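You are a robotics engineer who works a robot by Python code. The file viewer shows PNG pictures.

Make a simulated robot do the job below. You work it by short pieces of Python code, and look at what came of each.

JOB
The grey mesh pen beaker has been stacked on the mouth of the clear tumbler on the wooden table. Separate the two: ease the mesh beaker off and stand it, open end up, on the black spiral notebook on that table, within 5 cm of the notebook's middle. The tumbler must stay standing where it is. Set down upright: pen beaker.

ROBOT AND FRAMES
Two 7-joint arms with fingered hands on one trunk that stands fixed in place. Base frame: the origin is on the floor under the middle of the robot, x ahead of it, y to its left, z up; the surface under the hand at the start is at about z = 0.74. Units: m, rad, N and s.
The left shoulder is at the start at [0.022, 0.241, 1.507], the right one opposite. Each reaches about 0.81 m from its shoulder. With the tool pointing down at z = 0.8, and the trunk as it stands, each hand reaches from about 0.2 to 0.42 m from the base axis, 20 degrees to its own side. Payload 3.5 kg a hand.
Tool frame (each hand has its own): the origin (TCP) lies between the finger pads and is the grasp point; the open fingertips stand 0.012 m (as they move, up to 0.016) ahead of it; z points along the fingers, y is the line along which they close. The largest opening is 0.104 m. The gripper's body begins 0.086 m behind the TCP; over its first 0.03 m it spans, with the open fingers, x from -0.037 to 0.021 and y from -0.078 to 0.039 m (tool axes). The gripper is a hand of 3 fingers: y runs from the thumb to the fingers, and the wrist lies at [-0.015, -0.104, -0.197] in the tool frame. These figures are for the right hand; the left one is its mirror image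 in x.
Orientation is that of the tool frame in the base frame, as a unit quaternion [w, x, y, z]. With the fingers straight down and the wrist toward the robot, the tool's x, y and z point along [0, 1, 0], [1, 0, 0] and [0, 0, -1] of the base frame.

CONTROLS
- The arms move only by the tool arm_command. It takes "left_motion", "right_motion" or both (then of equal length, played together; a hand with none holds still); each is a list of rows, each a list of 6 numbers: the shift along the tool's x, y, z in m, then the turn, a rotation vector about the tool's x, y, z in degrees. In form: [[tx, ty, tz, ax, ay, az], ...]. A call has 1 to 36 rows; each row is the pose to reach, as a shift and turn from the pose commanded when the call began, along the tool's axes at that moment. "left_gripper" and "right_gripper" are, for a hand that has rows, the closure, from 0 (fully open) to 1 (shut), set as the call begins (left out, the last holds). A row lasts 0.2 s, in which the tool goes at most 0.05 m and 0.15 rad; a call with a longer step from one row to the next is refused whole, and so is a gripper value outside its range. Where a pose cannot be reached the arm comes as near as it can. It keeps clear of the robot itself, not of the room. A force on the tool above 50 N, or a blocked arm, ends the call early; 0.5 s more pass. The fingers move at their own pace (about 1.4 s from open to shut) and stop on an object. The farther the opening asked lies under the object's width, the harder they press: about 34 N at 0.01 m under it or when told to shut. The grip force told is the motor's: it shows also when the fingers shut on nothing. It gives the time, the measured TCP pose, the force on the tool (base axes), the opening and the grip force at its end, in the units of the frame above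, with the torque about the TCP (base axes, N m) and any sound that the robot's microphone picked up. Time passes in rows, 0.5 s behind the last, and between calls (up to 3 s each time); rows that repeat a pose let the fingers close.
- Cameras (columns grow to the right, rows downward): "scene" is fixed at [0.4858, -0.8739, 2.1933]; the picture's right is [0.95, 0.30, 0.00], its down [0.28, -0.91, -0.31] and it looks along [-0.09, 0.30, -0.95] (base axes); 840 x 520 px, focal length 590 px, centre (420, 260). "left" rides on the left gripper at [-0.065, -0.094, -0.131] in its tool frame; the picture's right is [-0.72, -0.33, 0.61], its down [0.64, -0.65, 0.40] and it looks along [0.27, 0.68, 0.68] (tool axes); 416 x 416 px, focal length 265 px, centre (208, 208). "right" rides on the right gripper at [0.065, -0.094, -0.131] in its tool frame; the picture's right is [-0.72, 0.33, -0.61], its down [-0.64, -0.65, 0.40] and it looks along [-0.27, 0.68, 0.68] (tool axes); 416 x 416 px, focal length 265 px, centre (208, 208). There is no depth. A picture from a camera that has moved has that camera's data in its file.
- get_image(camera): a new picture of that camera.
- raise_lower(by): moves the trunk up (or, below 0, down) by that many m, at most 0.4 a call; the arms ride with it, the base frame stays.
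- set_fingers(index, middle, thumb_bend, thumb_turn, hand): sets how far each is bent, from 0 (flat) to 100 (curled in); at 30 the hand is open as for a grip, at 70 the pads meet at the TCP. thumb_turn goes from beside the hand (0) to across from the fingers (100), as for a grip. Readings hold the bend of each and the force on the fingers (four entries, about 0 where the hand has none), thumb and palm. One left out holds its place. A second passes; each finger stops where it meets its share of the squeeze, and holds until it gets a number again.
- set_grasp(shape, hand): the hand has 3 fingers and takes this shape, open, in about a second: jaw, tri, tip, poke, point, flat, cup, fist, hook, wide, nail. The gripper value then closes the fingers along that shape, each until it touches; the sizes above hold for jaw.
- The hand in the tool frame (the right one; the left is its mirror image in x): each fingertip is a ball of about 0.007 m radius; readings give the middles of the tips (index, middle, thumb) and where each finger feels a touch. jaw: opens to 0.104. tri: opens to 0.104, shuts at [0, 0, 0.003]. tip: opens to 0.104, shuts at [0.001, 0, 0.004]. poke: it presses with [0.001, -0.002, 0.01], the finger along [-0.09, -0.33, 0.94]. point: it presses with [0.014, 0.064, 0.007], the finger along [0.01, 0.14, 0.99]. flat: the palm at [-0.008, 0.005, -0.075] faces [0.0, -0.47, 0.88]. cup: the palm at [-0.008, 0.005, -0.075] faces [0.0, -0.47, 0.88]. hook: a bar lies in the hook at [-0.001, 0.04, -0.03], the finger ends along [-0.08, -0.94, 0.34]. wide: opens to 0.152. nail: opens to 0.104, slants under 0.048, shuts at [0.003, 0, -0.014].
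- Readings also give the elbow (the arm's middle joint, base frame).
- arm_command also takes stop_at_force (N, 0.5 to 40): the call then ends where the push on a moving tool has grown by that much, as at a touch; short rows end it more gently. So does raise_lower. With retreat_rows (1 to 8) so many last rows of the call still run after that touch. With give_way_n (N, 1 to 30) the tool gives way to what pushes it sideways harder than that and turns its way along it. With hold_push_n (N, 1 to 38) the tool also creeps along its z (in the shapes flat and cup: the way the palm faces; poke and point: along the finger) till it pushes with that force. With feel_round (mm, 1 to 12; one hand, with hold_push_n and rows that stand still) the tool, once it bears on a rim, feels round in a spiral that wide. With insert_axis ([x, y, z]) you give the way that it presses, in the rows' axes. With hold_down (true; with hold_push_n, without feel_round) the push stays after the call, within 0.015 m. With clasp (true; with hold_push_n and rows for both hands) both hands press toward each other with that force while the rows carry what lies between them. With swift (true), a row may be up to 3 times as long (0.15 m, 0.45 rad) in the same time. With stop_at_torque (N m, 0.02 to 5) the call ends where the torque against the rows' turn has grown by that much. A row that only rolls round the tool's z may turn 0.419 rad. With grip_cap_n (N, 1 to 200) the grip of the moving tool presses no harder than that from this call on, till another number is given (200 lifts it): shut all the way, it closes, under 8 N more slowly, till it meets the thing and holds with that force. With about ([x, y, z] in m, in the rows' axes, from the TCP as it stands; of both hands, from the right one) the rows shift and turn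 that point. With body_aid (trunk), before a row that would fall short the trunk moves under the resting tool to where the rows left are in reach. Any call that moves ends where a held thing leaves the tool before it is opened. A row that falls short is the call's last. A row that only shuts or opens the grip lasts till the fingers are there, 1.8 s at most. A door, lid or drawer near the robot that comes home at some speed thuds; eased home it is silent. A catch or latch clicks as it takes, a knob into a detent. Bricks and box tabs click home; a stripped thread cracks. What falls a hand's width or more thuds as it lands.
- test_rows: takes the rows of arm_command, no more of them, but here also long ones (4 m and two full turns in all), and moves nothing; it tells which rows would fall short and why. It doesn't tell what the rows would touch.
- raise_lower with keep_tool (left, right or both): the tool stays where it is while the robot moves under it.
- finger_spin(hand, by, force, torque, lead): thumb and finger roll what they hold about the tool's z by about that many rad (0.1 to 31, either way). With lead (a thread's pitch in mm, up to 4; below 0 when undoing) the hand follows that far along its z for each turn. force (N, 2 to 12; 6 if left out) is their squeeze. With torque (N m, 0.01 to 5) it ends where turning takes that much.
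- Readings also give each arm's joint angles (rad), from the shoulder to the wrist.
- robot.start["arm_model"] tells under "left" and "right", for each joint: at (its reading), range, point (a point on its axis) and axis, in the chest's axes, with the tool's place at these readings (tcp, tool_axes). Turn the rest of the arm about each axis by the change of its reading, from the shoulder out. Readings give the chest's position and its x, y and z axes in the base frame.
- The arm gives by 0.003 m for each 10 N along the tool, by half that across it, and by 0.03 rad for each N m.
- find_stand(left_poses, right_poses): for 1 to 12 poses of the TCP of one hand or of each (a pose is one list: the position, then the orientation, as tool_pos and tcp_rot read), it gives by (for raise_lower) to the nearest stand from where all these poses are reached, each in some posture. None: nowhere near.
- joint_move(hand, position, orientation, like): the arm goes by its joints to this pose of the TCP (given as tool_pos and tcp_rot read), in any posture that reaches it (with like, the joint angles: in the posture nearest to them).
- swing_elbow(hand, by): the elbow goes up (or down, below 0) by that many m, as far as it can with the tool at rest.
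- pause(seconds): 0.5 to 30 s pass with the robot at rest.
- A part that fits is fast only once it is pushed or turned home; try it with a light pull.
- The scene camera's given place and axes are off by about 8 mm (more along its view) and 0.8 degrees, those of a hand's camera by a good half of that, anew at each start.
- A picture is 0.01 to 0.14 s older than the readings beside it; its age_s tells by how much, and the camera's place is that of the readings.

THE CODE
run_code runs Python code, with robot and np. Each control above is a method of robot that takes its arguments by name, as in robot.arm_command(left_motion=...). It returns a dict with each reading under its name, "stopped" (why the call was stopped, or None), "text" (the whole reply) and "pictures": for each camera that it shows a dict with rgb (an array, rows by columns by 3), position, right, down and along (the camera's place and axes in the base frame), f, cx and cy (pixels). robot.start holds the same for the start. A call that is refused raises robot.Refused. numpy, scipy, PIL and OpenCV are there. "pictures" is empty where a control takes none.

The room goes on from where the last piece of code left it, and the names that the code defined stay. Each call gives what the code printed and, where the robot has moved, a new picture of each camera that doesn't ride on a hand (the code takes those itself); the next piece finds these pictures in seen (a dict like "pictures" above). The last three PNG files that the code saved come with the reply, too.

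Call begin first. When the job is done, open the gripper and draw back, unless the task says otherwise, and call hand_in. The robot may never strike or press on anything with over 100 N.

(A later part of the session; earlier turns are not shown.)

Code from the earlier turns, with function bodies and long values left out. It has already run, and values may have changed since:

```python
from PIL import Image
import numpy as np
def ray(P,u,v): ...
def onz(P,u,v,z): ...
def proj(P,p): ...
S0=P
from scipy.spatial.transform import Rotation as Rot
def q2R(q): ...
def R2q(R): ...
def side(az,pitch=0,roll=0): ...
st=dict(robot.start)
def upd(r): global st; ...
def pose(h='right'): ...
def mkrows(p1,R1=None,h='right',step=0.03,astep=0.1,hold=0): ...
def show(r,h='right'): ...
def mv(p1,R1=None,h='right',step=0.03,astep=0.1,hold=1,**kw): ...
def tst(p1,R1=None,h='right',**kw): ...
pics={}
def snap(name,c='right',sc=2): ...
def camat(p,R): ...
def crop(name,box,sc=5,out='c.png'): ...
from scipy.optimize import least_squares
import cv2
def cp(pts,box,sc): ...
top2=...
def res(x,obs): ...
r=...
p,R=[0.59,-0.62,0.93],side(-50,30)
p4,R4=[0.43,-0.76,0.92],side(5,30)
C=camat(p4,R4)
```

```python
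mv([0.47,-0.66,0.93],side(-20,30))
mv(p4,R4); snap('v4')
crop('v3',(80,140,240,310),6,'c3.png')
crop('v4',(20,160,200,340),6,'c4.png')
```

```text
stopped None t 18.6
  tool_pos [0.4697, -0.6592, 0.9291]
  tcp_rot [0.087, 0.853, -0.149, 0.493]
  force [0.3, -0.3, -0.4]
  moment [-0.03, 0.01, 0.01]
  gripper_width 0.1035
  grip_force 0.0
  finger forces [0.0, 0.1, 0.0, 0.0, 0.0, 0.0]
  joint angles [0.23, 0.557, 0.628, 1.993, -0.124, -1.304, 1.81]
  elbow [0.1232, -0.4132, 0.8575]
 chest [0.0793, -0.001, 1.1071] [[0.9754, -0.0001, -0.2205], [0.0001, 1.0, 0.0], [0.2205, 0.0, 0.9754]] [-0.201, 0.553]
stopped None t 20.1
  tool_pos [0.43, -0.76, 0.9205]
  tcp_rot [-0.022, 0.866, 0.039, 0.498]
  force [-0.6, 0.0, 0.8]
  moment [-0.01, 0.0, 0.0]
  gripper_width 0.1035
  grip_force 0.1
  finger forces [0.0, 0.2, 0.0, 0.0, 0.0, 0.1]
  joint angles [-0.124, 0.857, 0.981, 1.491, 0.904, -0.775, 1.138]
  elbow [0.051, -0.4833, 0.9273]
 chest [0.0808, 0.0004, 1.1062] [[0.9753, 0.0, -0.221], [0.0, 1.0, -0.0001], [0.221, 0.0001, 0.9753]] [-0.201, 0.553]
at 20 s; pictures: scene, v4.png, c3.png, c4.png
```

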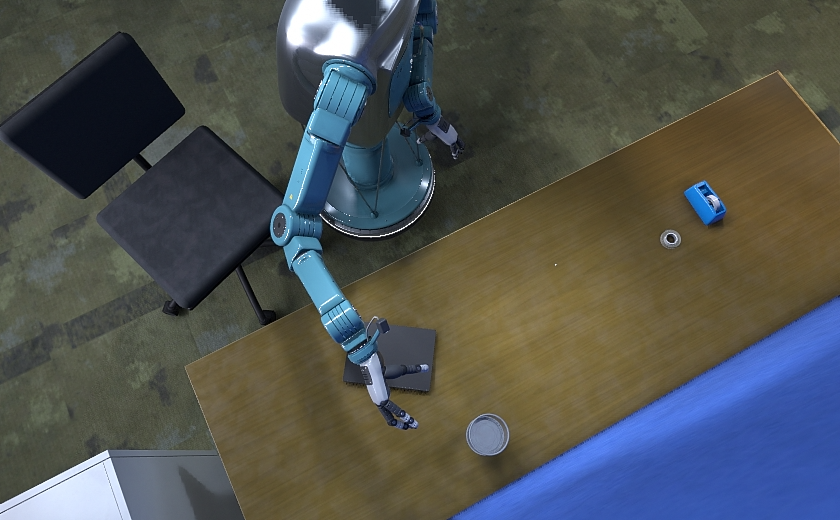

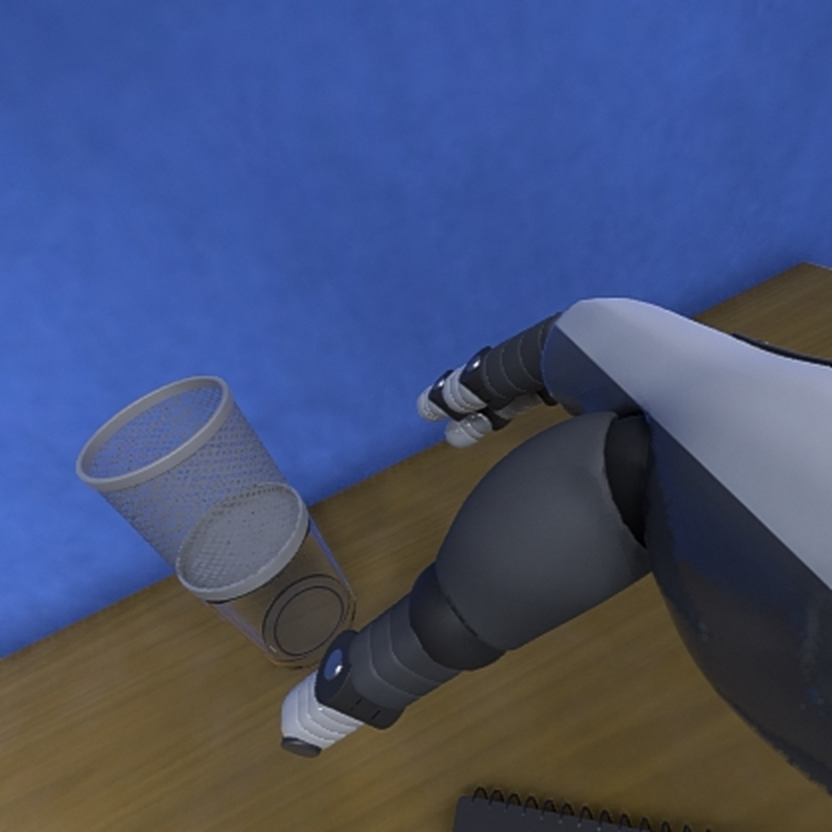

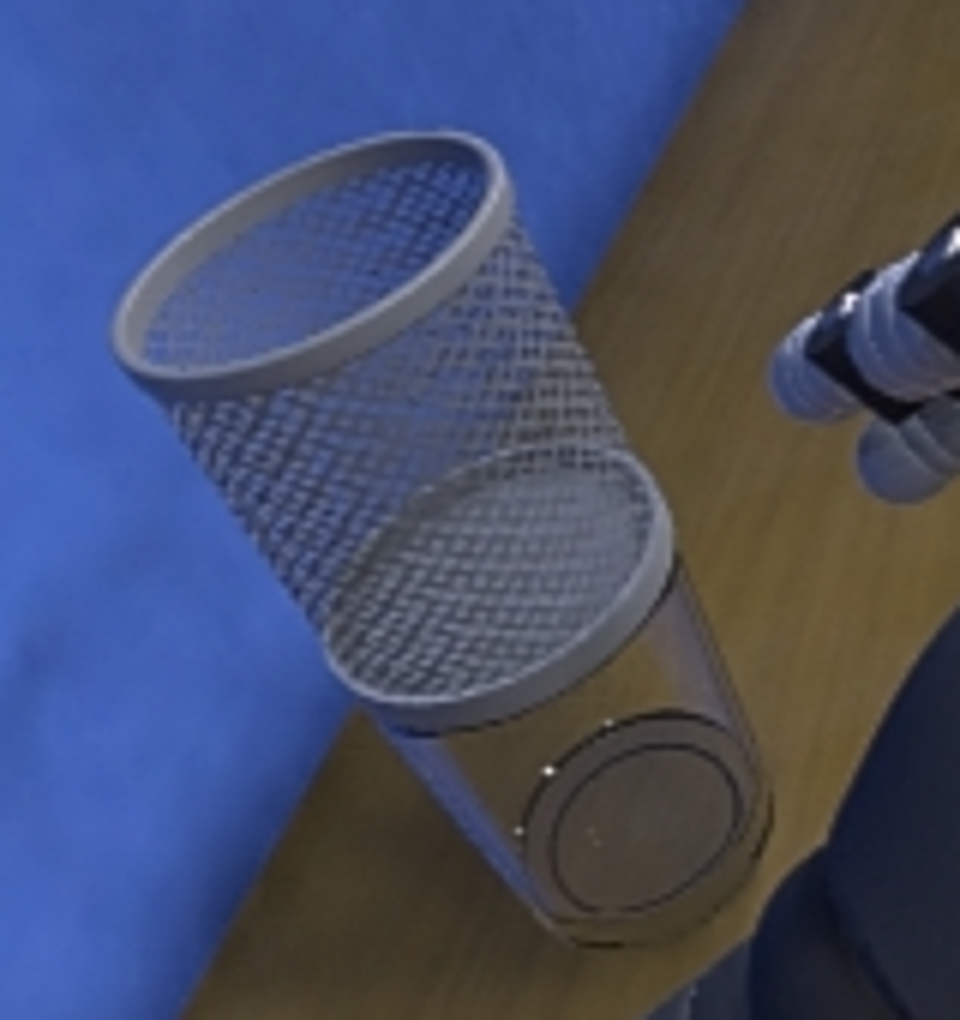

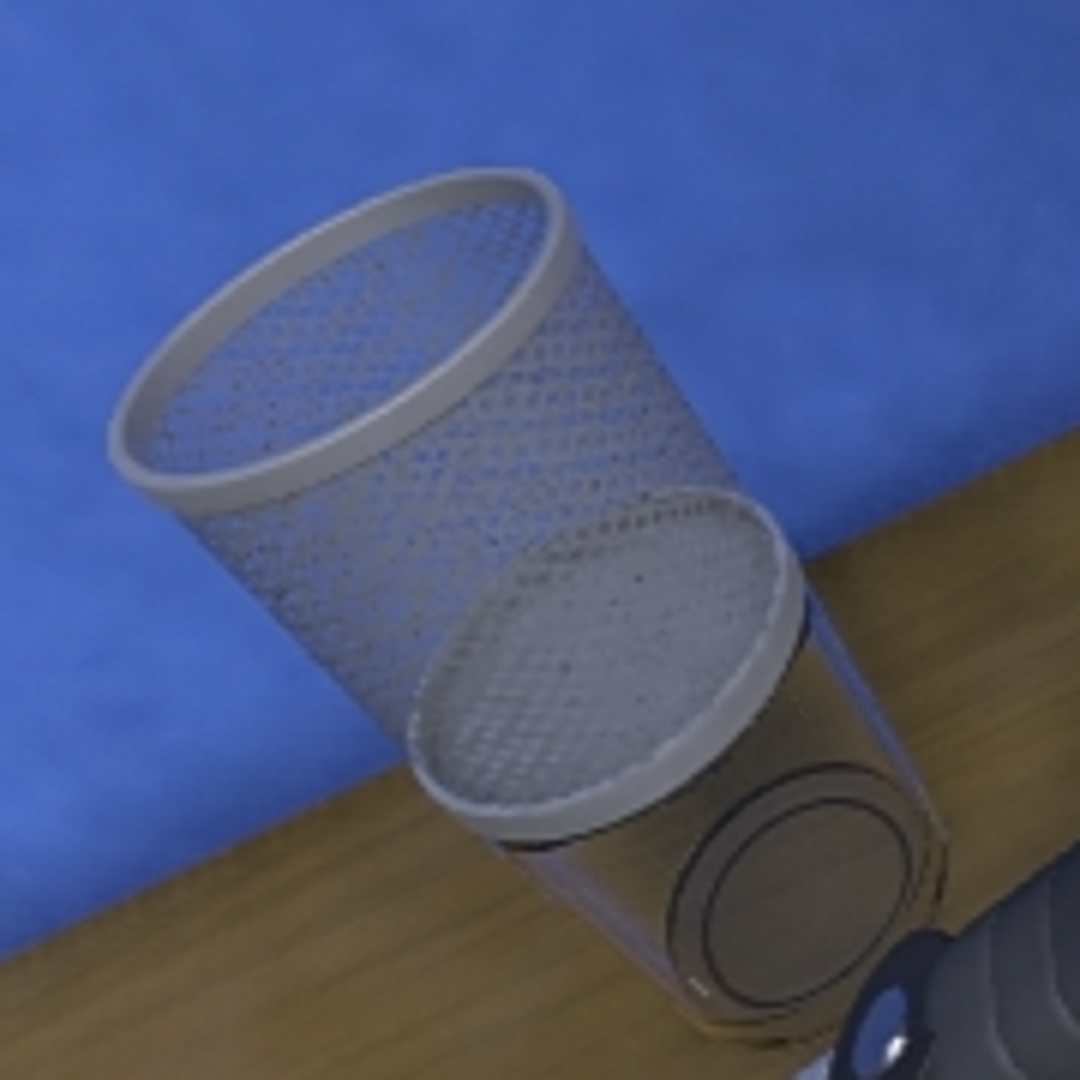

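```python
top1=cp([(222,395),(250,325),(320,245),(400,200),(465,188),(515,205),(528,250),(497,320),(430,395),(350,447),(290,460),(240,442)],(130,210),9)
top3=cp([(118,330),(150,272),(220,210),(310,160),(400,135),(460,135),(495,165),(478,215),(420,275),(330,335),(240,370),(175,378),(130,362)],(80,140),6)
top4=cp([(115,435),(150,370),(230,290),(330,222),(430,180),(500,172),(548,188),(555,230),(520,295),(440,372),(340,437),(250,472),(180,482),(130,468)],(20,160),6)
bot2=cp([(420,655),(445,688),(490,703),(550,692),(620,655),(675,598),(697,545),(680,503)],(20,120),5)
bot3=cp([(328,640),(352,682),(410,704),(490,688),(570,642),(635,575),(660,515),(640,465)],(80,140),6)
bot4=cp([(412,735),(435,785),(500,812),(580,797),(670,745),(745,665),(785,580),(765,515),(715,490)],(20,160),6)
bot1=cp([(418,635),(440,688),(500,712),(570,692),(650,632),(705,555),(712,495),(675,443)],(130,210),9)
def adj(P,e):
    M=np.column_stack([P['right'],P['down'],P['along']]); M2=M@Rot.from_rotvec(e[:3]).as_matrix()
    Q=dict(P); Q['right'],Q['down'],Q['along']=M2.T; Q['position']=P['position']+M@e[3:6]; return Q
def cres(x,P,pts):
    th=np.linspace(0,2*np.pi,1441); c=np.c_[x[0]+x[3]*np.cos(th),x[1]+x[3]*np.sin(th),np.full(len(th),x[2])]
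    q=c-P['position']; z=q@P['along']; uv=np.c_[P['cx']+P['f']*(q@P['right'])/z,P['cy']+P['f']*(q@P['down'])/z]
    out=[]
    for pt in pts:
        i=np.argmin(np.linalg.norm(uv[:-1]-pt,axis=1)); t=uv[i+1]-uv[i]; t/=np.linalg.norm(t); d=np.array(pt)-uv[i]
        out.append(t[0]*d[1]-t[1]*d[0])
    return out
OBS=[('v1',top1,bot1),('v2',top2,bot2),('v3',top3,bot3),('v4',top4,bot4)]
def f(x):
    o=[]
    for n,t,b in OBS:
        P=adj(pics[n],x[8:14]); o+=cres(x[:4],P,t)+cres(x[4:8],P,b)
    return np.r_[o,x[8:11]/0.008,x[11:14]/0.004]
s=least_squares(f,np.r_[0.6,-0.797,0.925,0.042,0.6,-0.797,0.84,0.04,np.zeros(6)],x_scale=0.001); X=s.x
print(np.round(X,4),np.std(s.fun))
s2=least_squares(lambda x:f(np.r_[x,np.zeros(6)]),X[:8],x_scale=0.001); print(np.round(s2.x,4),np.std(s2.fun))
Q=adj(pics['v4'],X[8:14]);Q0=pics['v4']
p,R=pose()
for t in st['right_fingertips']: print(2*proj(Q,p+R@t),2*proj(Q0,p+R@t))
```

```text
[ 5.901e-01 -7.932e-01  9.241e-01  3.920e-02  5.907e-01 -7.927e-01
  8.368e-01  4.010e-02 -6.000e-03  1.030e-02  6.200e-03  1.700e-03
 -7.000e-04  4.000e-04] 0.4029847648774757
[ 0.594  -0.7917  0.9272  0.0395  0.5942 -0.7911  0.8408  0.0399] 0.9499006957326309
[429.56617772 396.57222164] [439.37995357 398.18887068]
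[459.17917477 421.74473419] [468.70317416 423.54742278]
[309.48028578 713.71608555] [320.16293683 712.89653311]
at 20 s; pictures: none, as the robot has not moved
```

```python
E=X[8:14]
B=np.array([0.591,-0.793,0.892]); az=-25; Rg=side(az,15); dh=np.array([np.cos(np.radians(az)),np.sin(np.radians(az)),0])
mv(B-0.09*dh,Rg,step=0.02,hold=2)
def overlay(name,circles,out='o.png',sc=2):
    Q=adj(pics[name],E); im=cv2.resize(pics[name]['rgb'],None,fx=sc,fy=sc,interpolation=cv2.INTER_CUBIC).copy()
    for c in circles:
        for th in np.linspace(0,2*np.pi,40):
            u=proj(Q,[c[0]+c[3]*np.cos(th),c[1]+c[3]*np.sin(th),c[2]]); cv2.circle(im,tuple(int(round(a)) for a in (u+.5)*sc-.5),1,(255,0,0),-1)
    Image.fromarray(im).save(out)
snap('v5'); overlay('v5',[X[:4],X[4:8]],'v5.png')
tst(B+0.003*dh,Rg); tst(B+0.003*dh+[0,0,0.04],Rg)
```

```text
stopped None t 21.8
  tool_pos [0.5106, -0.7537, 0.8928]
  tcp_rot [0.133, 0.774, -0.17, 0.595]
  force [-0.2, -0.1, -0.1]
  moment [0.0, 0.03, -0.02]
  gripper_width 0.1035
  grip_force 0.1
  finger forces [0.0, 0.0, 0.1, 0.1, 0.0, 0.1]
  joint angles [0.56, 0.368, 0.824, 1.457, -0.37, -0.62, 1.751]
  elbow [0.2076, -0.3689, 0.8483]
 chest [0.0804, 0.0002, 1.1063] [[0.9754, 0.0001, -0.2206], [-0.0001, 1.0, 0.0001], [0.2206, -0.0001, 0.9754]] [-0.201, 0.553]
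every row is in reach
right fingertips at the last pose, as now bent (base frame): [[0.573, -0.85, 0.896], [0.569, -0.85, 0.879], [0.62, -0.743, 0.891]]
every row is in reach
right fingertips at the last pose, as now bent (base frame): [[0.573, -0.851, 0.936], [0.569, -0.85, 0.919], [0.62, -0.744, 0.931]]
at 22 s; pictures: scene, v5.png
```

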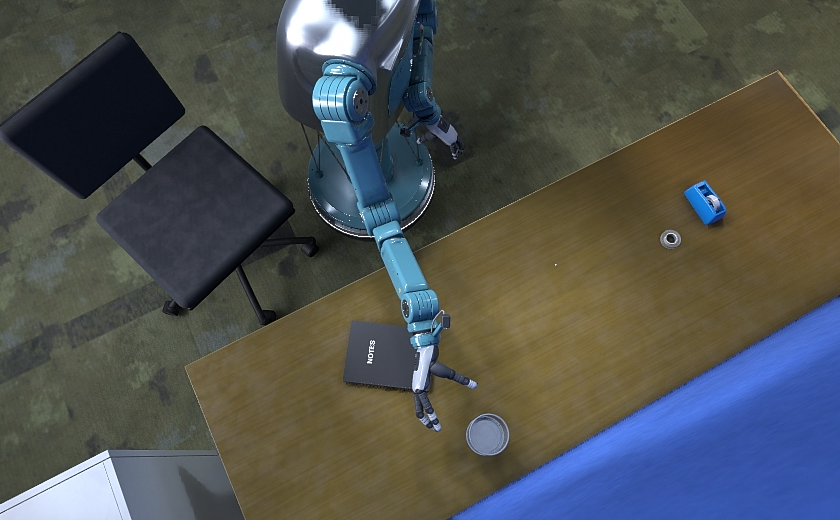

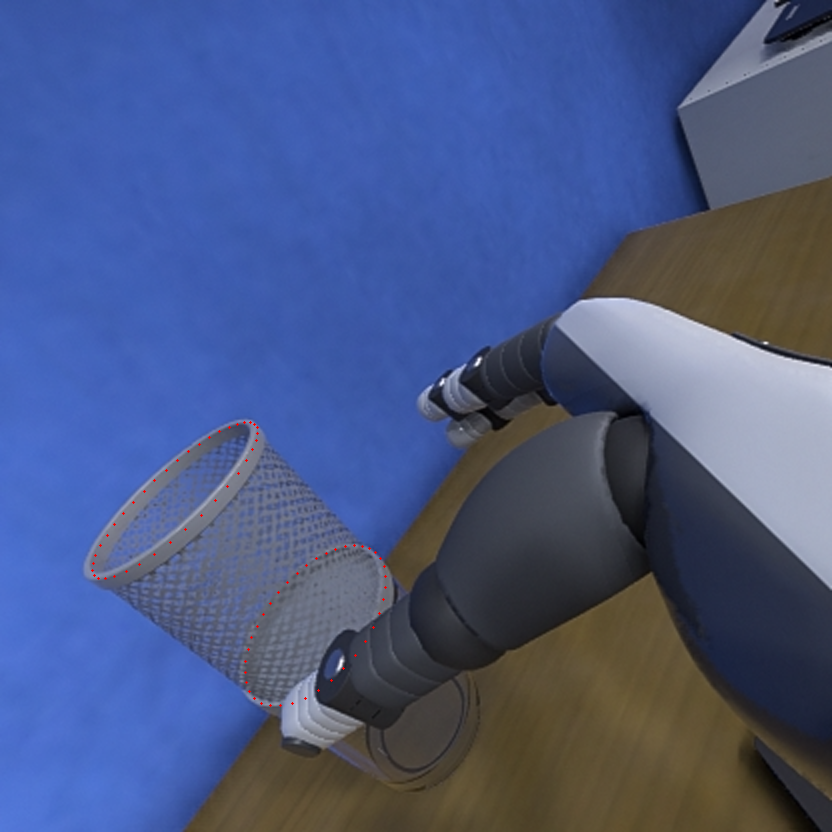

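```python
mv(B-0.035*dh,Rg,step=0.008,hold=2,stop_at_force=3)
snap('v6'); overlay('v6',[X[:4],X[4:8]],'v6.png')
snap('s',c='scene',sc=1); crop('s',(410,360,530,480),8)
```

```text
stopped None t 24.5
  tool_pos [0.5586, -0.7795, 0.8889]
  tcp_rot [0.13, 0.775, -0.172, 0.593]
  force [-0.5, 0.6, -0.1]
  moment [-0.02, 0.0, -0.01]
  gripper_width 0.1035
  grip_force 0.0
  finger forces [0.1, 0.1, 0.0, 0.0, 0.1, 0.1]
  joint angles [0.764, 0.442, 0.787, 1.141, -0.52, -0.499, 1.819]
  elbow [0.2512, -0.3883, 0.8857]
 chest [0.0805, 0.0003, 1.1065] [[0.9754, 0.0, -0.2206], [0.0, 1.0, 0.0], [0.2206, 0.0, 0.9754]] [-0.201, 0.553]
at 25 s; pictures: scene, v6.png, s.png, c.png
```

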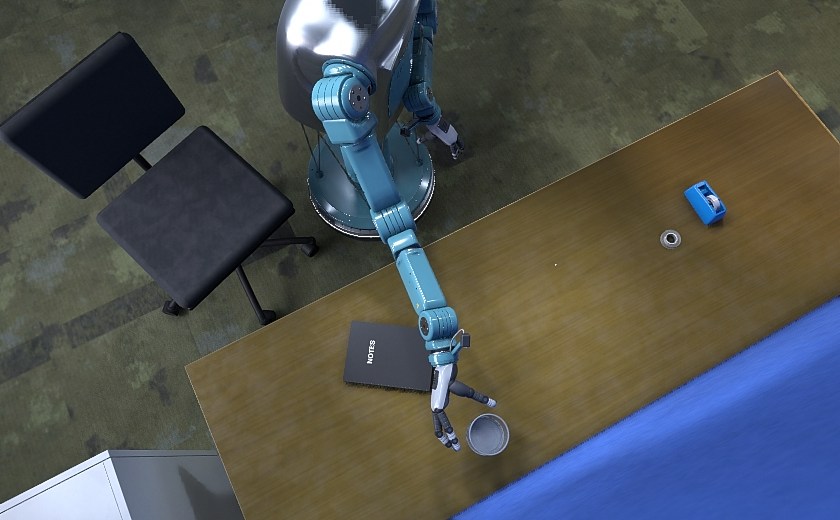

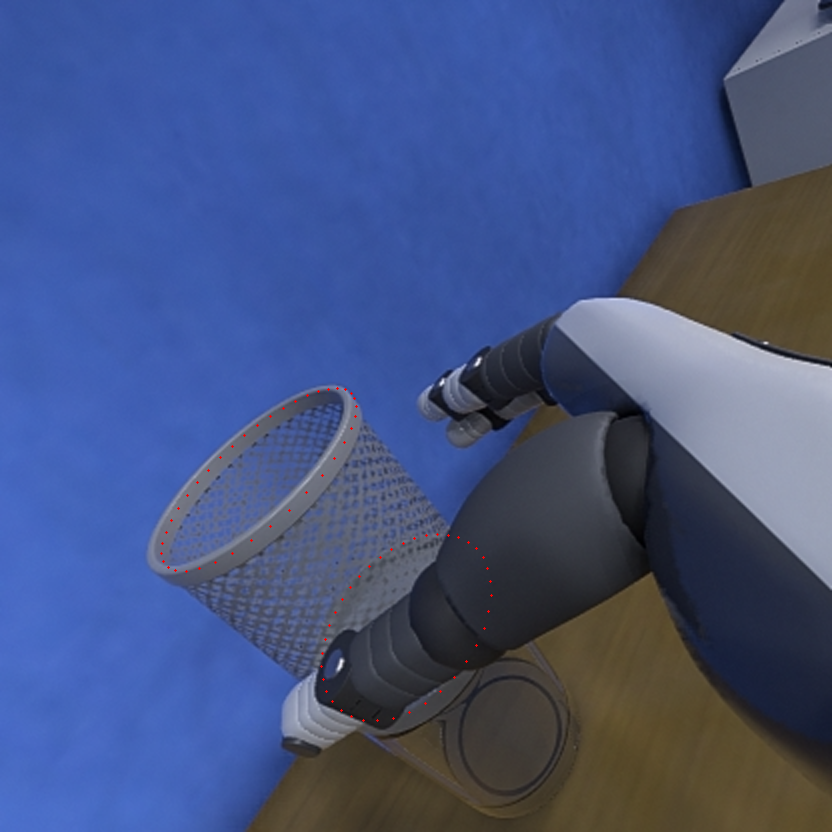

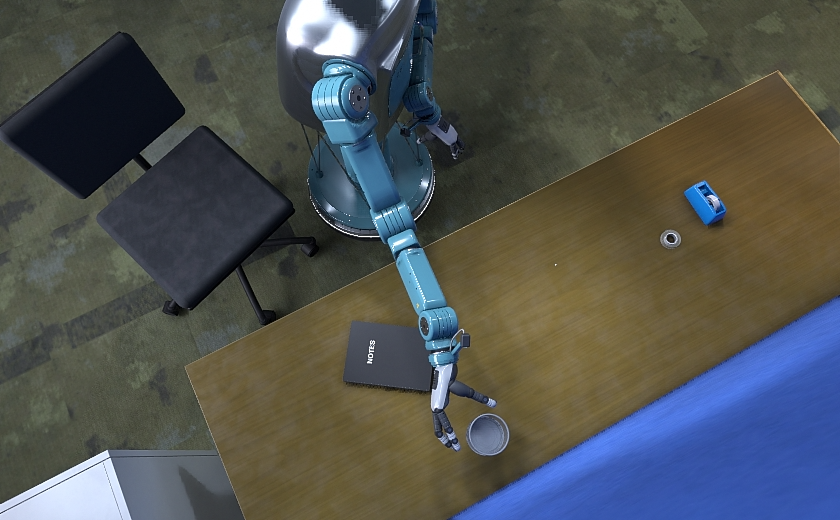

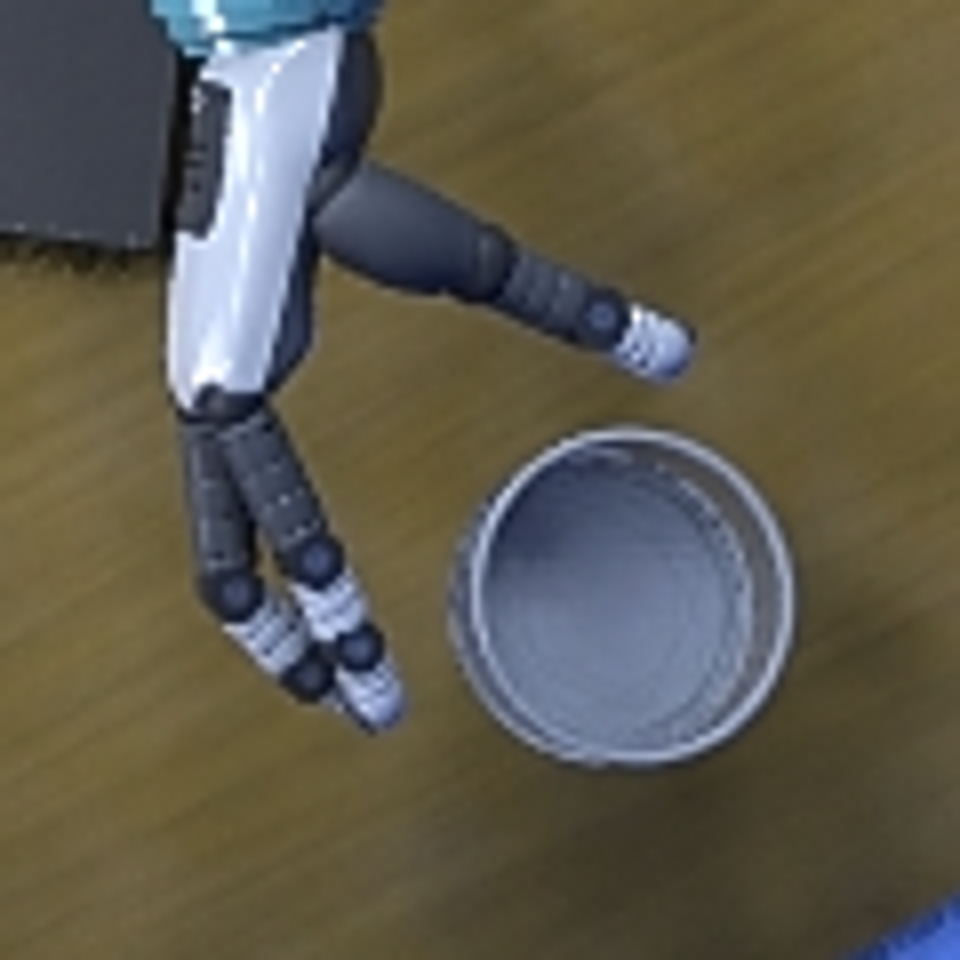

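```python
G=np.array([0.5925,-0.7935,0.893])
mv(G,Rg,step=0.006,hold=2,stop_at_force=3)
snap('v7'); overlay('v7',[X[:4],X[4:8]],'v7.png')
pics['s']=robot.get_image(camera='scene')['pictures']['scene']; crop('s',(420,370,540,490),8)
```

```text
stopped None t 26.6
  tool_pos [0.5941, -0.7948, 0.8951]
  tcp_rot [0.13, 0.775, -0.172, 0.593]
  force [-0.2, 0.4, -0.4]
  moment [0.03, -0.01, -0.01]
  gripper_width 0.1035
  grip_force 0.0
  finger forces [0.0, 0.0, 0.0, 0.0, 0.1, 0.0]
  joint angles [0.953, 0.487, 0.801, 0.874, -0.73, -0.386, 1.908]
  elbow [0.2859, -0.3974, 0.9241]
 chest [0.0805, 0.0003, 1.1065] [[0.9754, 0.0, -0.2206], [0.0, 1.0, 0.0], [0.2206, 0.0, 0.9754]] [-0.201, 0.553]
at 27 s; pictures: scene, v7.png, c.png
```

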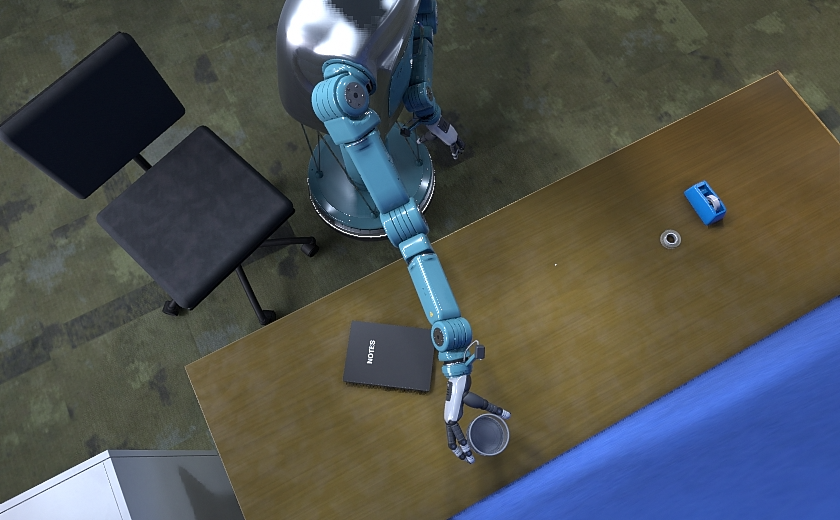

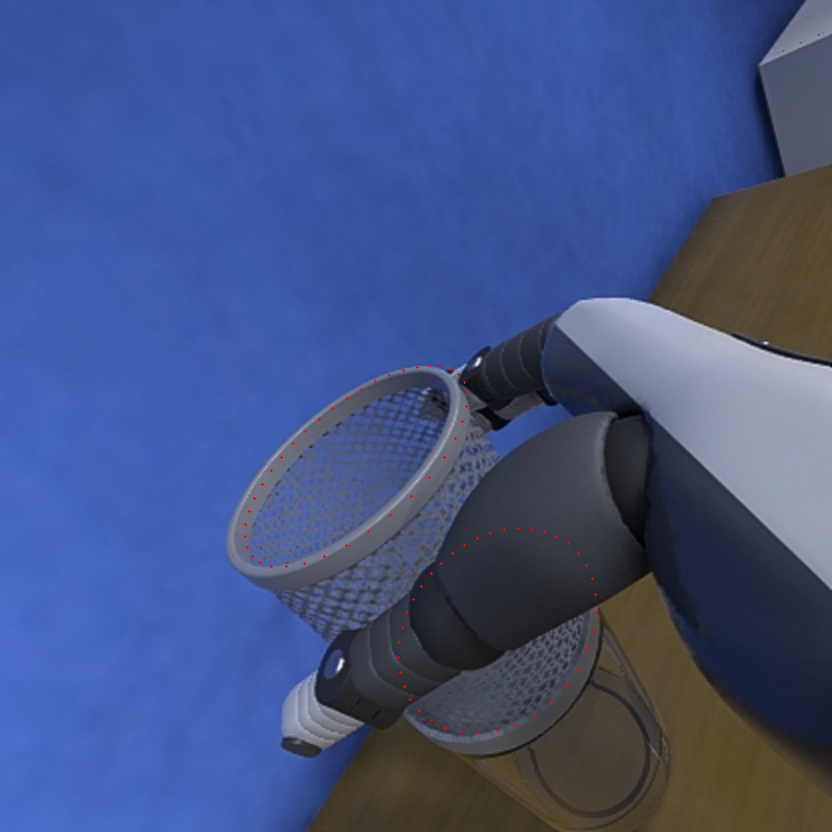

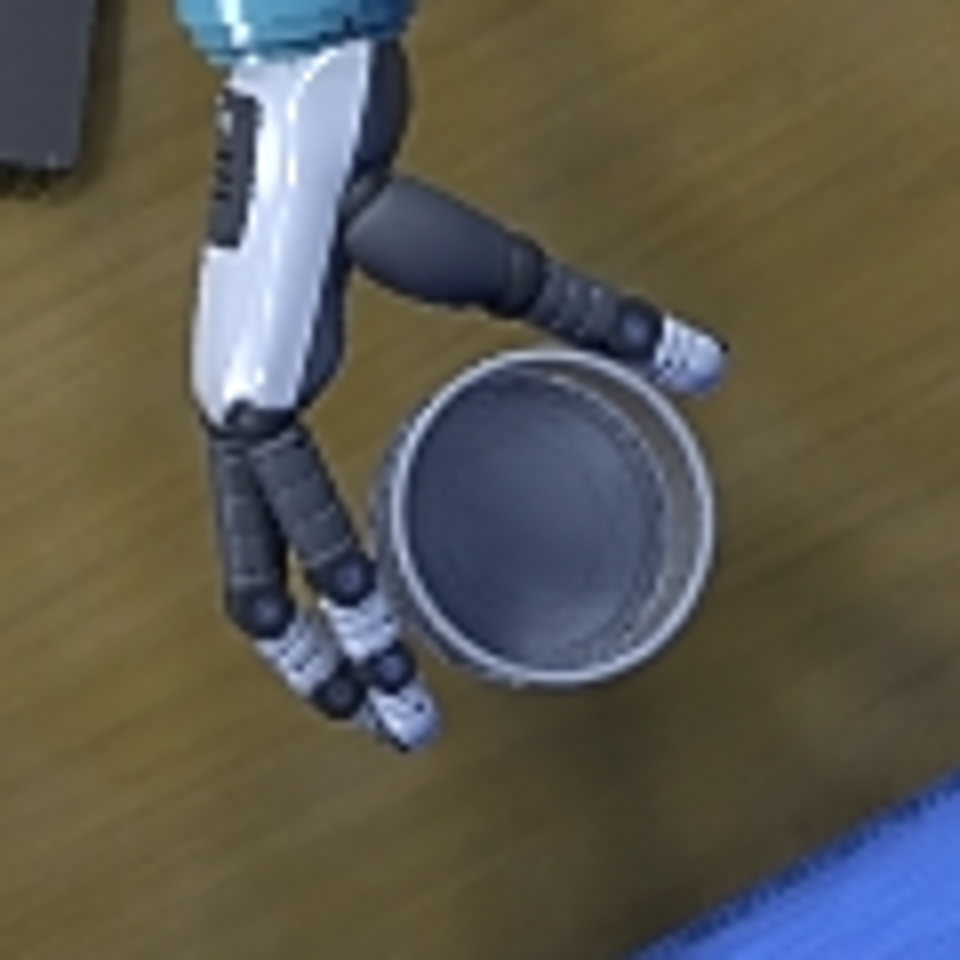

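```python
def rel(d,h='right',n=1,hold=1,**kw):
    p,R=pose(h); t=R.T@np.array(d,float)
    rows=[[*map(float,t*i/n),0,0,0] for i in range(1,n+1)]; rows+=[rows[-1]]*hold
    r=upd(robot.arm_command(**{h+'_motion':rows},**kw)); show(r,h); return r
lat=np.array([-dh[1],dh[0],0])
rel(-0.004*dh+0.002*lat,n=2,hold=2)
r=rel([0,0,0],n=1,hold=8,right_gripper=1.0,grip_cap_n=6)
print(r['text'])
snap('v8'); overlay('v8',[X[:4],X[4:8]],'v8.png')
pics['s']=robot.get_image(camera='scene')['pictures']['scene']; crop('s',(420,370,540,490),8)
```

```text
stopped None t 27.4
  tool_pos [0.5895, -0.7916, 0.895]
  tcp_rot [0.133, 0.774, -0.176, 0.594]
  force [0.3, 0.2, 0.1]
  moment [-0.02, -0.01, 0.03]
  gripper_width 0.1035
  grip_force 0.1
  finger forces [0.0, 0.1, 0.0, 0.0, 0.0, 0.1]
  joint angles [0.939, 0.469, 0.806, 0.915, -0.728, -0.403, 1.904]
  elbow [0.2833, -0.3951, 0.9155]
 chest [0.0805, 0.0003, 1.1065] [[0.9754, 0.0, -0.2206], [0.0, 1.0, 0.0], [0.2206, 0.0, 0.9754]] [-0.201, 0.553]
stopped None t 30.2
  tool_pos [0.5896, -0.7916, 0.895]
  tcp_rot [0.133, 0.774, -0.176, 0.594]
  force [0.3, 0.2, -0.1]
  moment [0.0, -0.02, -0.04]
  gripper_width 0.0752
  grip_force 5.9
  finger forces [4.1, 1.5, 0.0, 0.0, 5.8, 0.0]
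  joint angles [0.939, 0.469, 0.806, 0.915, -0.726, -0.403, 1.904]
  elbow [0.2831, -0.3965, 0.92]
 chest [0.0805, 0.0003, 1.1065] [[0.9754, 0.0, -0.2206], [0.0, 1.0, 0.0], [0.2206, 0.0, 0.9754]] [-0.201, 0.553]
 ! right_touch: [[0.0059, 0.0395, -0.0005], [-0.0106, 0.0396, 0.003], [0.0009, -0.0395, 0.0037]]
time: 30.2
left_tool_pos: [0.26, -0.0299, 0.6124]
left_tcp_rot: [-0.068, 0.704, 0.704, -0.067]
left_force: [0.0, -0.1, -0.4]
left_mean force: [0.03, -0.01, -0.04]
left_moment: [-0.01, 0.02, 0.01]
left_gripper_width: 0.1035
left_grip_force: 0.0
left_shape: jaw
left_bend: [30.0, 30.0, 30.0, 97.0]
left_finger forces: [0.0, 0.0, 0.0, 0.0, 0.0, 0.0]
left_fingertips: [[-0.0064, 0.0578, 0.0031], [0.0108, 0.0594, 0.004], [-0.0003, -0.0592, 0.0026]]
left_joint angles: [0.271, 0.136, -1.293, 1.887, -0.353, -1.639, 1.253]
left_elbow: [0.1207, 0.2527, 0.7984]
right_tool_pos: [0.5896, -0.7916, 0.895]
right_tcp_rot: [0.133, 0.774, -0.176, 0.594]
right_force: [0.3, 0.2, -0.1]
right_mean force: [0.14, -0.07, -0.04]
right_moment: [0.0, -0.02, -0.04]
right_gripper_width: 0.0752
right_grip_force: 5.9
right_shape: jaw
right_bend: [41.0, 40.0, 41.0, 99.0]
right_finger forces: [4.1, 1.5, 0.0, 0.0, 5.8, 0.0]
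right_fingertips: [[0.0061, 0.0443, 0.0035], [-0.0112, 0.0461, 0.0039], [0.0002, -0.0451, 0.003]]
right_touch: [[0.0059, 0.0395, -0.0005], [-0.0106, 0.0396, 0.003], [0.0009, -0.0395, 0.0037]]
right_joint angles: [0.939, 0.469, 0.806, 0.915, -0.726, -0.403, 1.904]
right_elbow: [0.2831, -0.3965, 0.92]
right joints allow a turn about the tool's z of: [1.396, -0.349]
trunk travel left (down, up): [-0.201, 0.553]
chest position: [0.0805, 0.0003, 1.1065]
chest axes: [[0.9754, 0.0, -0.2206], [0.0, 1.0, 0.0], [0.2206, 0.0, 0.9754]]
at 30 s; pictures: scene, v8.png, c.png
```

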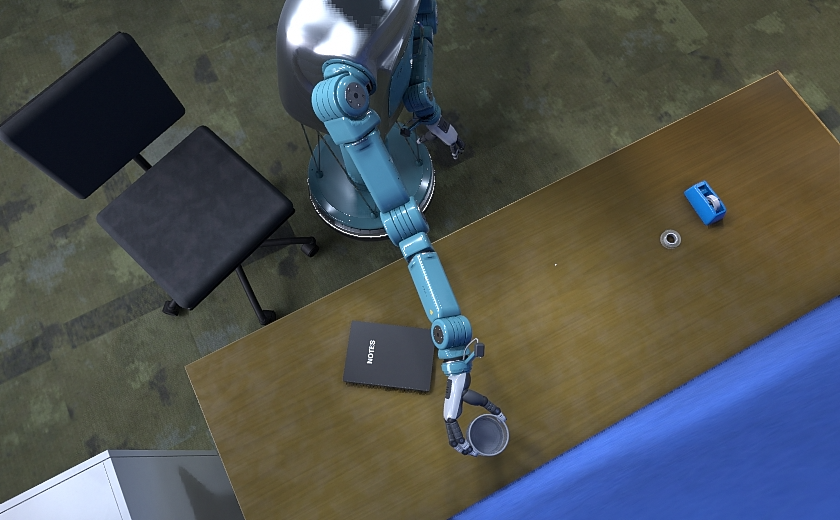

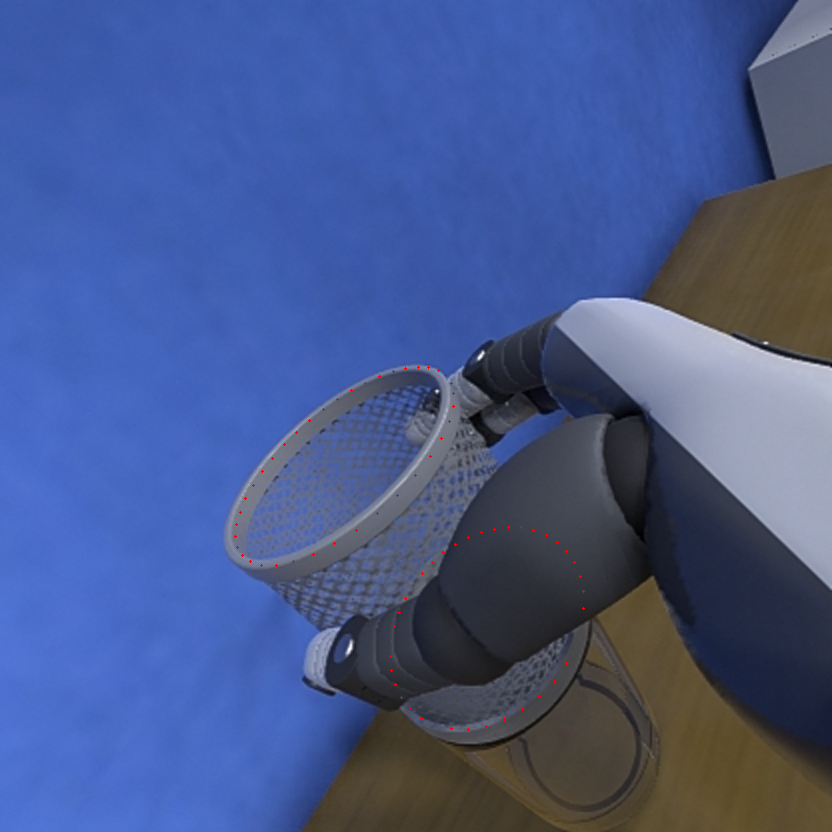

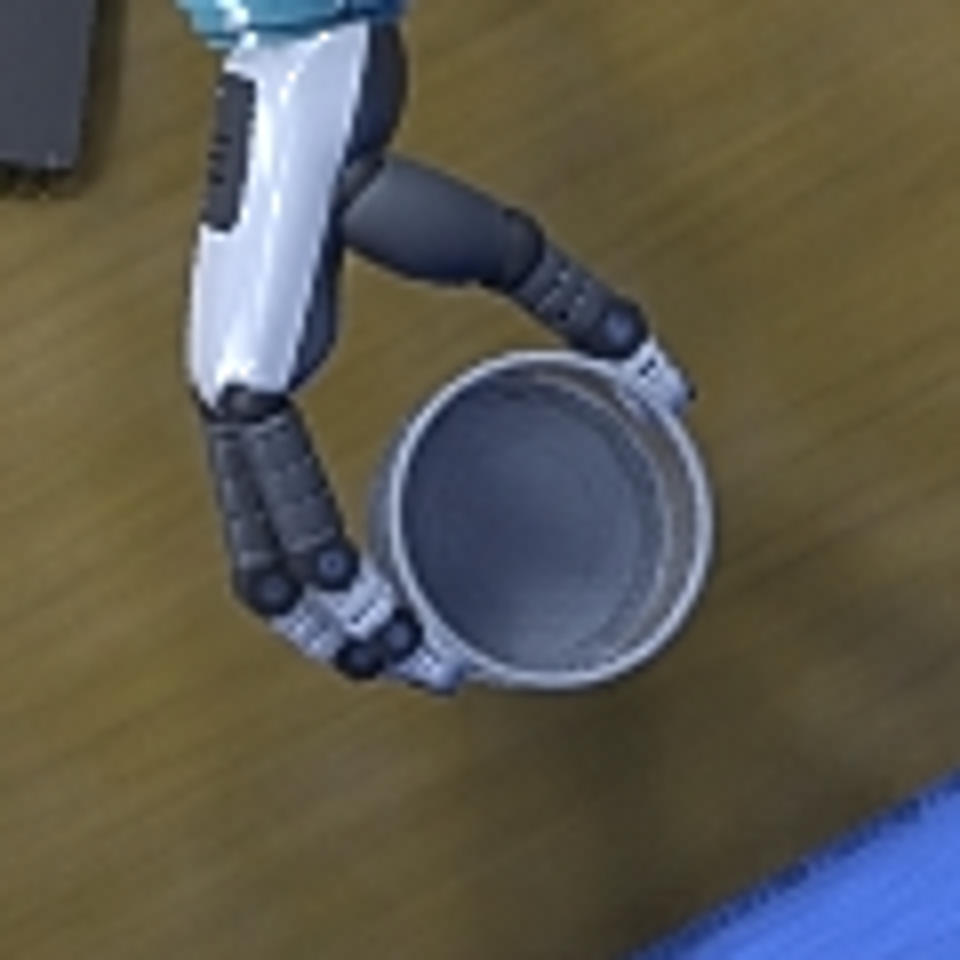

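```python
rel([0,0,0],n=1,hold=2,right_gripper=1.0,grip_cap_n=9)
r=rel([0,0,0.012],n=6,hold=5); print(r.get('right_mean force'))
snap('v9'); overlay('v9',[X[:4],X[4:8]],'v9.png')
```

```text
stopped None t 30.9
  tool_pos [0.5895, -0.7916, 0.895]
  tcp_rot [0.133, 0.774, -0.176, 0.594]
  force [1.2, 0.5, 0.6]
  moment [0.0, -0.01, 0.0]
  gripper_width 0.0756
  grip_force 9.3
  finger forces [5.3, 3.1, 0.1, 0.0, 8.3, 0.0]
  joint angles [0.939, 0.469, 0.806, 0.915, -0.728, -0.403, 1.904]
  elbow [0.2831, -0.3965, 0.92]
 chest [0.0805, 0.0003, 1.1065] [[0.9754, 0.0, -0.2206], [0.0, 1.0, 0.0], [0.2206, 0.0, 0.9754]] [-0.201, 0.553]
 ! right_touch: [[0.0059, 0.0402, 0.0], [-0.0111, 0.0405, 0.0031], [-0.0004, -0.0393, 0.0033]]
stopped None t 33.2
  tool_pos [0.5911, -0.7909, 0.9078]
  tcp_rot [0.133, 0.774, -0.176, 0.594]
  force [0.6, -0.7, -1.0]
  moment [0.04, 0.02, 0.03]
  gripper_width 0.0746
  grip_force 8.8
  finger forces [5.5, 3.0, 0.0, 0.1, 8.5, 0.0]
  joint angles [0.937, 0.473, 0.789, 0.953, -0.679, -0.442, 1.864]
  elbow [0.2831, -0.3965, 0.92]
 chest [0.0806, 0.0002, 1.1065] [[0.9753, 0.0, -0.2207], [0.0, 1.0, 0.0001], [0.2207, -0.0001, 0.9753]] [-0.201, 0.553]
 ! right_touch: [[0.006, 0.0399, 0.0], [-0.0109, 0.0401, 0.0026], [0.0004, -0.0384, 0.0046]]
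[-0.07, 0.28, -1.12]
at 33 s; pictures: scene, v9.png
```

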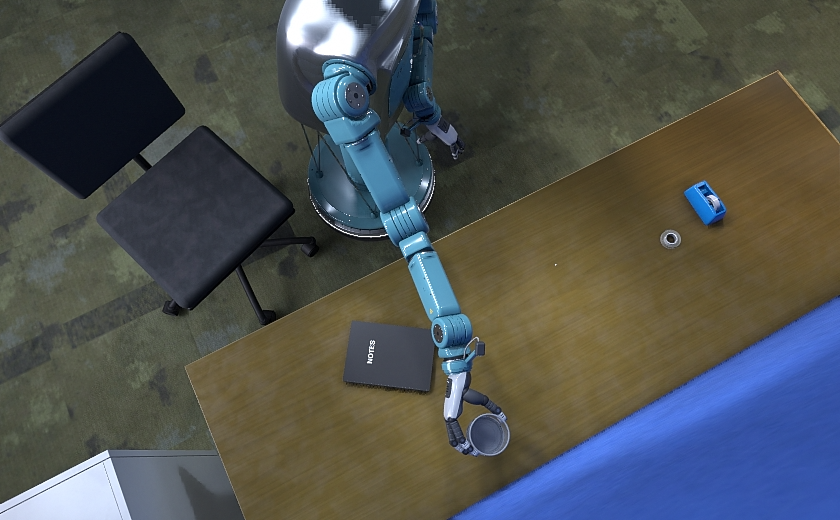

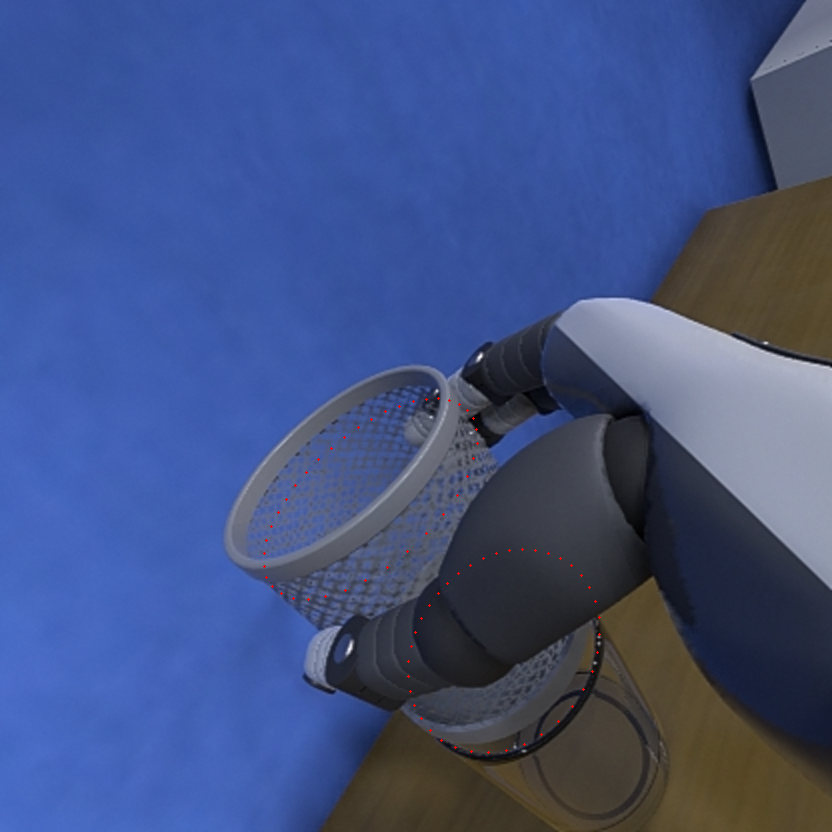

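```python
r=rel([0,0,0.035],n=6,hold=1)
print('scene beaker',onz(S0,487.3,434.1,0.924))
cs=cp([(162,104),(581,150),(549,458),(116,405)],(320,300),5)
for zz in (0.75,):
    pts=np.array([onz(S0,u,v,zz) for u,v in cs]); print(pts,pts.mean(0))
    for n,uv in [('v1',(634,762)),('v2',(640,828)),('v4',(459,798))]:
        print(n,onz(adj(pics[n],E),uv[0]/2-.25,uv[1]/2-.25,zz))
Q0=pics['v1']
```

```text
stopped None t 34.8
  tool_pos [0.5903, -0.7906, 0.9416]
  tcp_rot [0.132, 0.774, -0.176, 0.594]
  force [0.6, 0.5, -0.3]
  moment [-0.01, 0.01, 0.0]
  gripper_width 0.0746
  grip_force 8.8
  finger forces [5.6, 3.0, 0.0, 0.1, 8.3, 0.1]
  joint angles [0.955, 0.487, 0.752, 1.038, -0.583, -0.543, 1.772]
  elbow [0.2871, -0.3976, 0.9241]
 chest [0.0806, 0.0002, 1.1065] [[0.9754, 0.0, -0.2206], [0.0, 1.0, 0.0001], [0.2206, -0.0001, 0.9754]] [-0.201, 0.553]
 ! right_touch: [[0.0058, 0.0398, -0.0005], [-0.0114, 0.0406, 0.0023], [0.0009, -0.039, 0.005]]
scene beaker [ 0.60634514 -0.79405558  0.924     ]
[[ 0.2292661  -0.62162139  0.75      ]
 [ 0.43522334 -0.58143153  0.75      ]
 [ 0.46414871 -0.72933816  0.75      ]
 [ 0.25739857 -0.76782679  0.75      ]] [ 0.34650918 -0.67505447  0.75      ]
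v1 [ 0.41395746 -0.57967788  0.75      ]
v2 [ 0.41739972 -0.58181035  0.75      ]
v4 [ 0.44457424 -0.72616316  0.75      ]
at 35 s; pictures: scene
```

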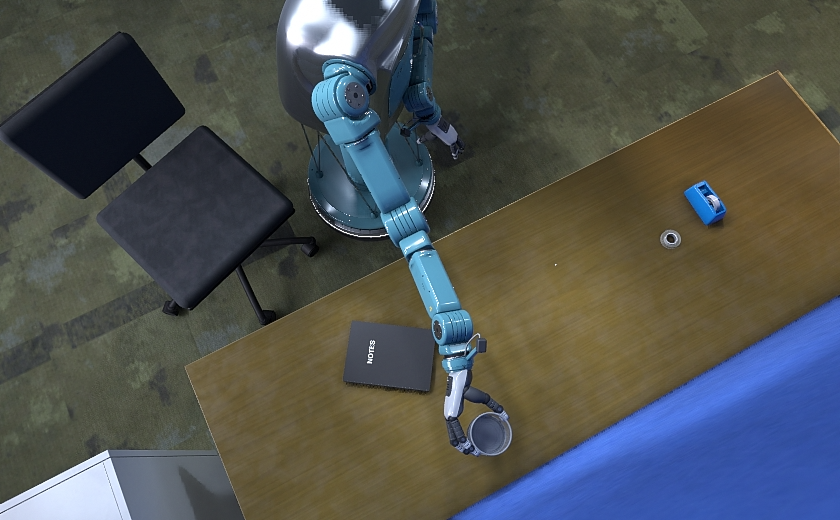

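```python
p,R=pose()
tst([0.44,-0.72,0.94],R)
mv([0.44,-0.72,0.94],R,step=0.012,hold=1)
r=upd(robot.raise_lower(by=0.1,keep_tool='right')); show(r)
N=np.array([0.328,-0.673,0.0])
tst(N+[0,0,0.87],R); tst(N+[0,0,0.81],R)
snap('v10')
```

```text
every row is in reach
right fingertips at the last pose, as now bent (base frame): [[0.426, -0.762, 0.944], [0.421, -0.761, 0.928], [0.461, -0.681, 0.939]]
stopped None t 38.1
  tool_pos [0.4384, -0.7214, 0.9382]
  tcp_rot [0.133, 0.774, -0.176, 0.594]
  force [-0.4, 0.0, -1.8]
  moment [0.0, 0.01, 0.0]
  gripper_width 0.0745
  grip_force 9.0
  finger forces [5.4, 3.0, 0.1, 0.1, 8.4, 0.0]
  joint angles [0.401, 0.302, 0.92, 1.88, -0.185, -0.887, 1.597]
  elbow [0.1664, -0.3506, 0.8269]
 chest [0.0805, 0.0002, 1.1067] [[0.9754, 0.0, -0.2205], [0.0, 1.0, 0.0001], [0.2205, -0.0001, 0.9754]] [-0.201, 0.553]
 ! right_touch: [[0.0061, 0.0398, 0.0001], [-0.0109, 0.0399, 0.003], [0.0015, -0.0385, 0.0045]]
stopped None t 40.4
  tool_pos [0.4383, -0.7198, 0.9382]
  tcp_rot [0.132, 0.775, -0.176, 0.592]
  force [0.4, -0.1, -1.2]
  moment [0.02, 0.02, 0.0]
  gripper_width 0.0738
  grip_force 8.4
  finger forces [5.4, 2.9, 0.0, 0.0, 8.3, 0.0]
  joint angles [0.367, 0.182, 0.937, 1.574, -0.358, -0.518, 1.674]
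  elbow [0.1511, -0.3156, 0.9241]
 chest [0.0465, -0.0013, 1.2061] [[0.9919, 0.0, -0.1271], [0.0, 1.0, 0.0002], [0.1271, -0.0002, 0.9919]] [-0.301, 0.453]
 ! right_touch: [[0.0041, 0.0397, -0.0008], [-0.011, 0.0403, 0.0033], [0.0008, -0.0384, 0.0042]]
every row is in reach
right fingertips at the last pose, as now bent (base frame): [[0.315, -0.717, 0.874], [0.311, -0.716, 0.858], [0.351, -0.636, 0.87]]
every row is in reach
right fingertips at the last pose, as now bent (base frame): [[0.316, -0.717, 0.814], [0.311, -0.716, 0.798], [0.351, -0.636, 0.809]]
at 40 s; pictures: scene, v10.png
```

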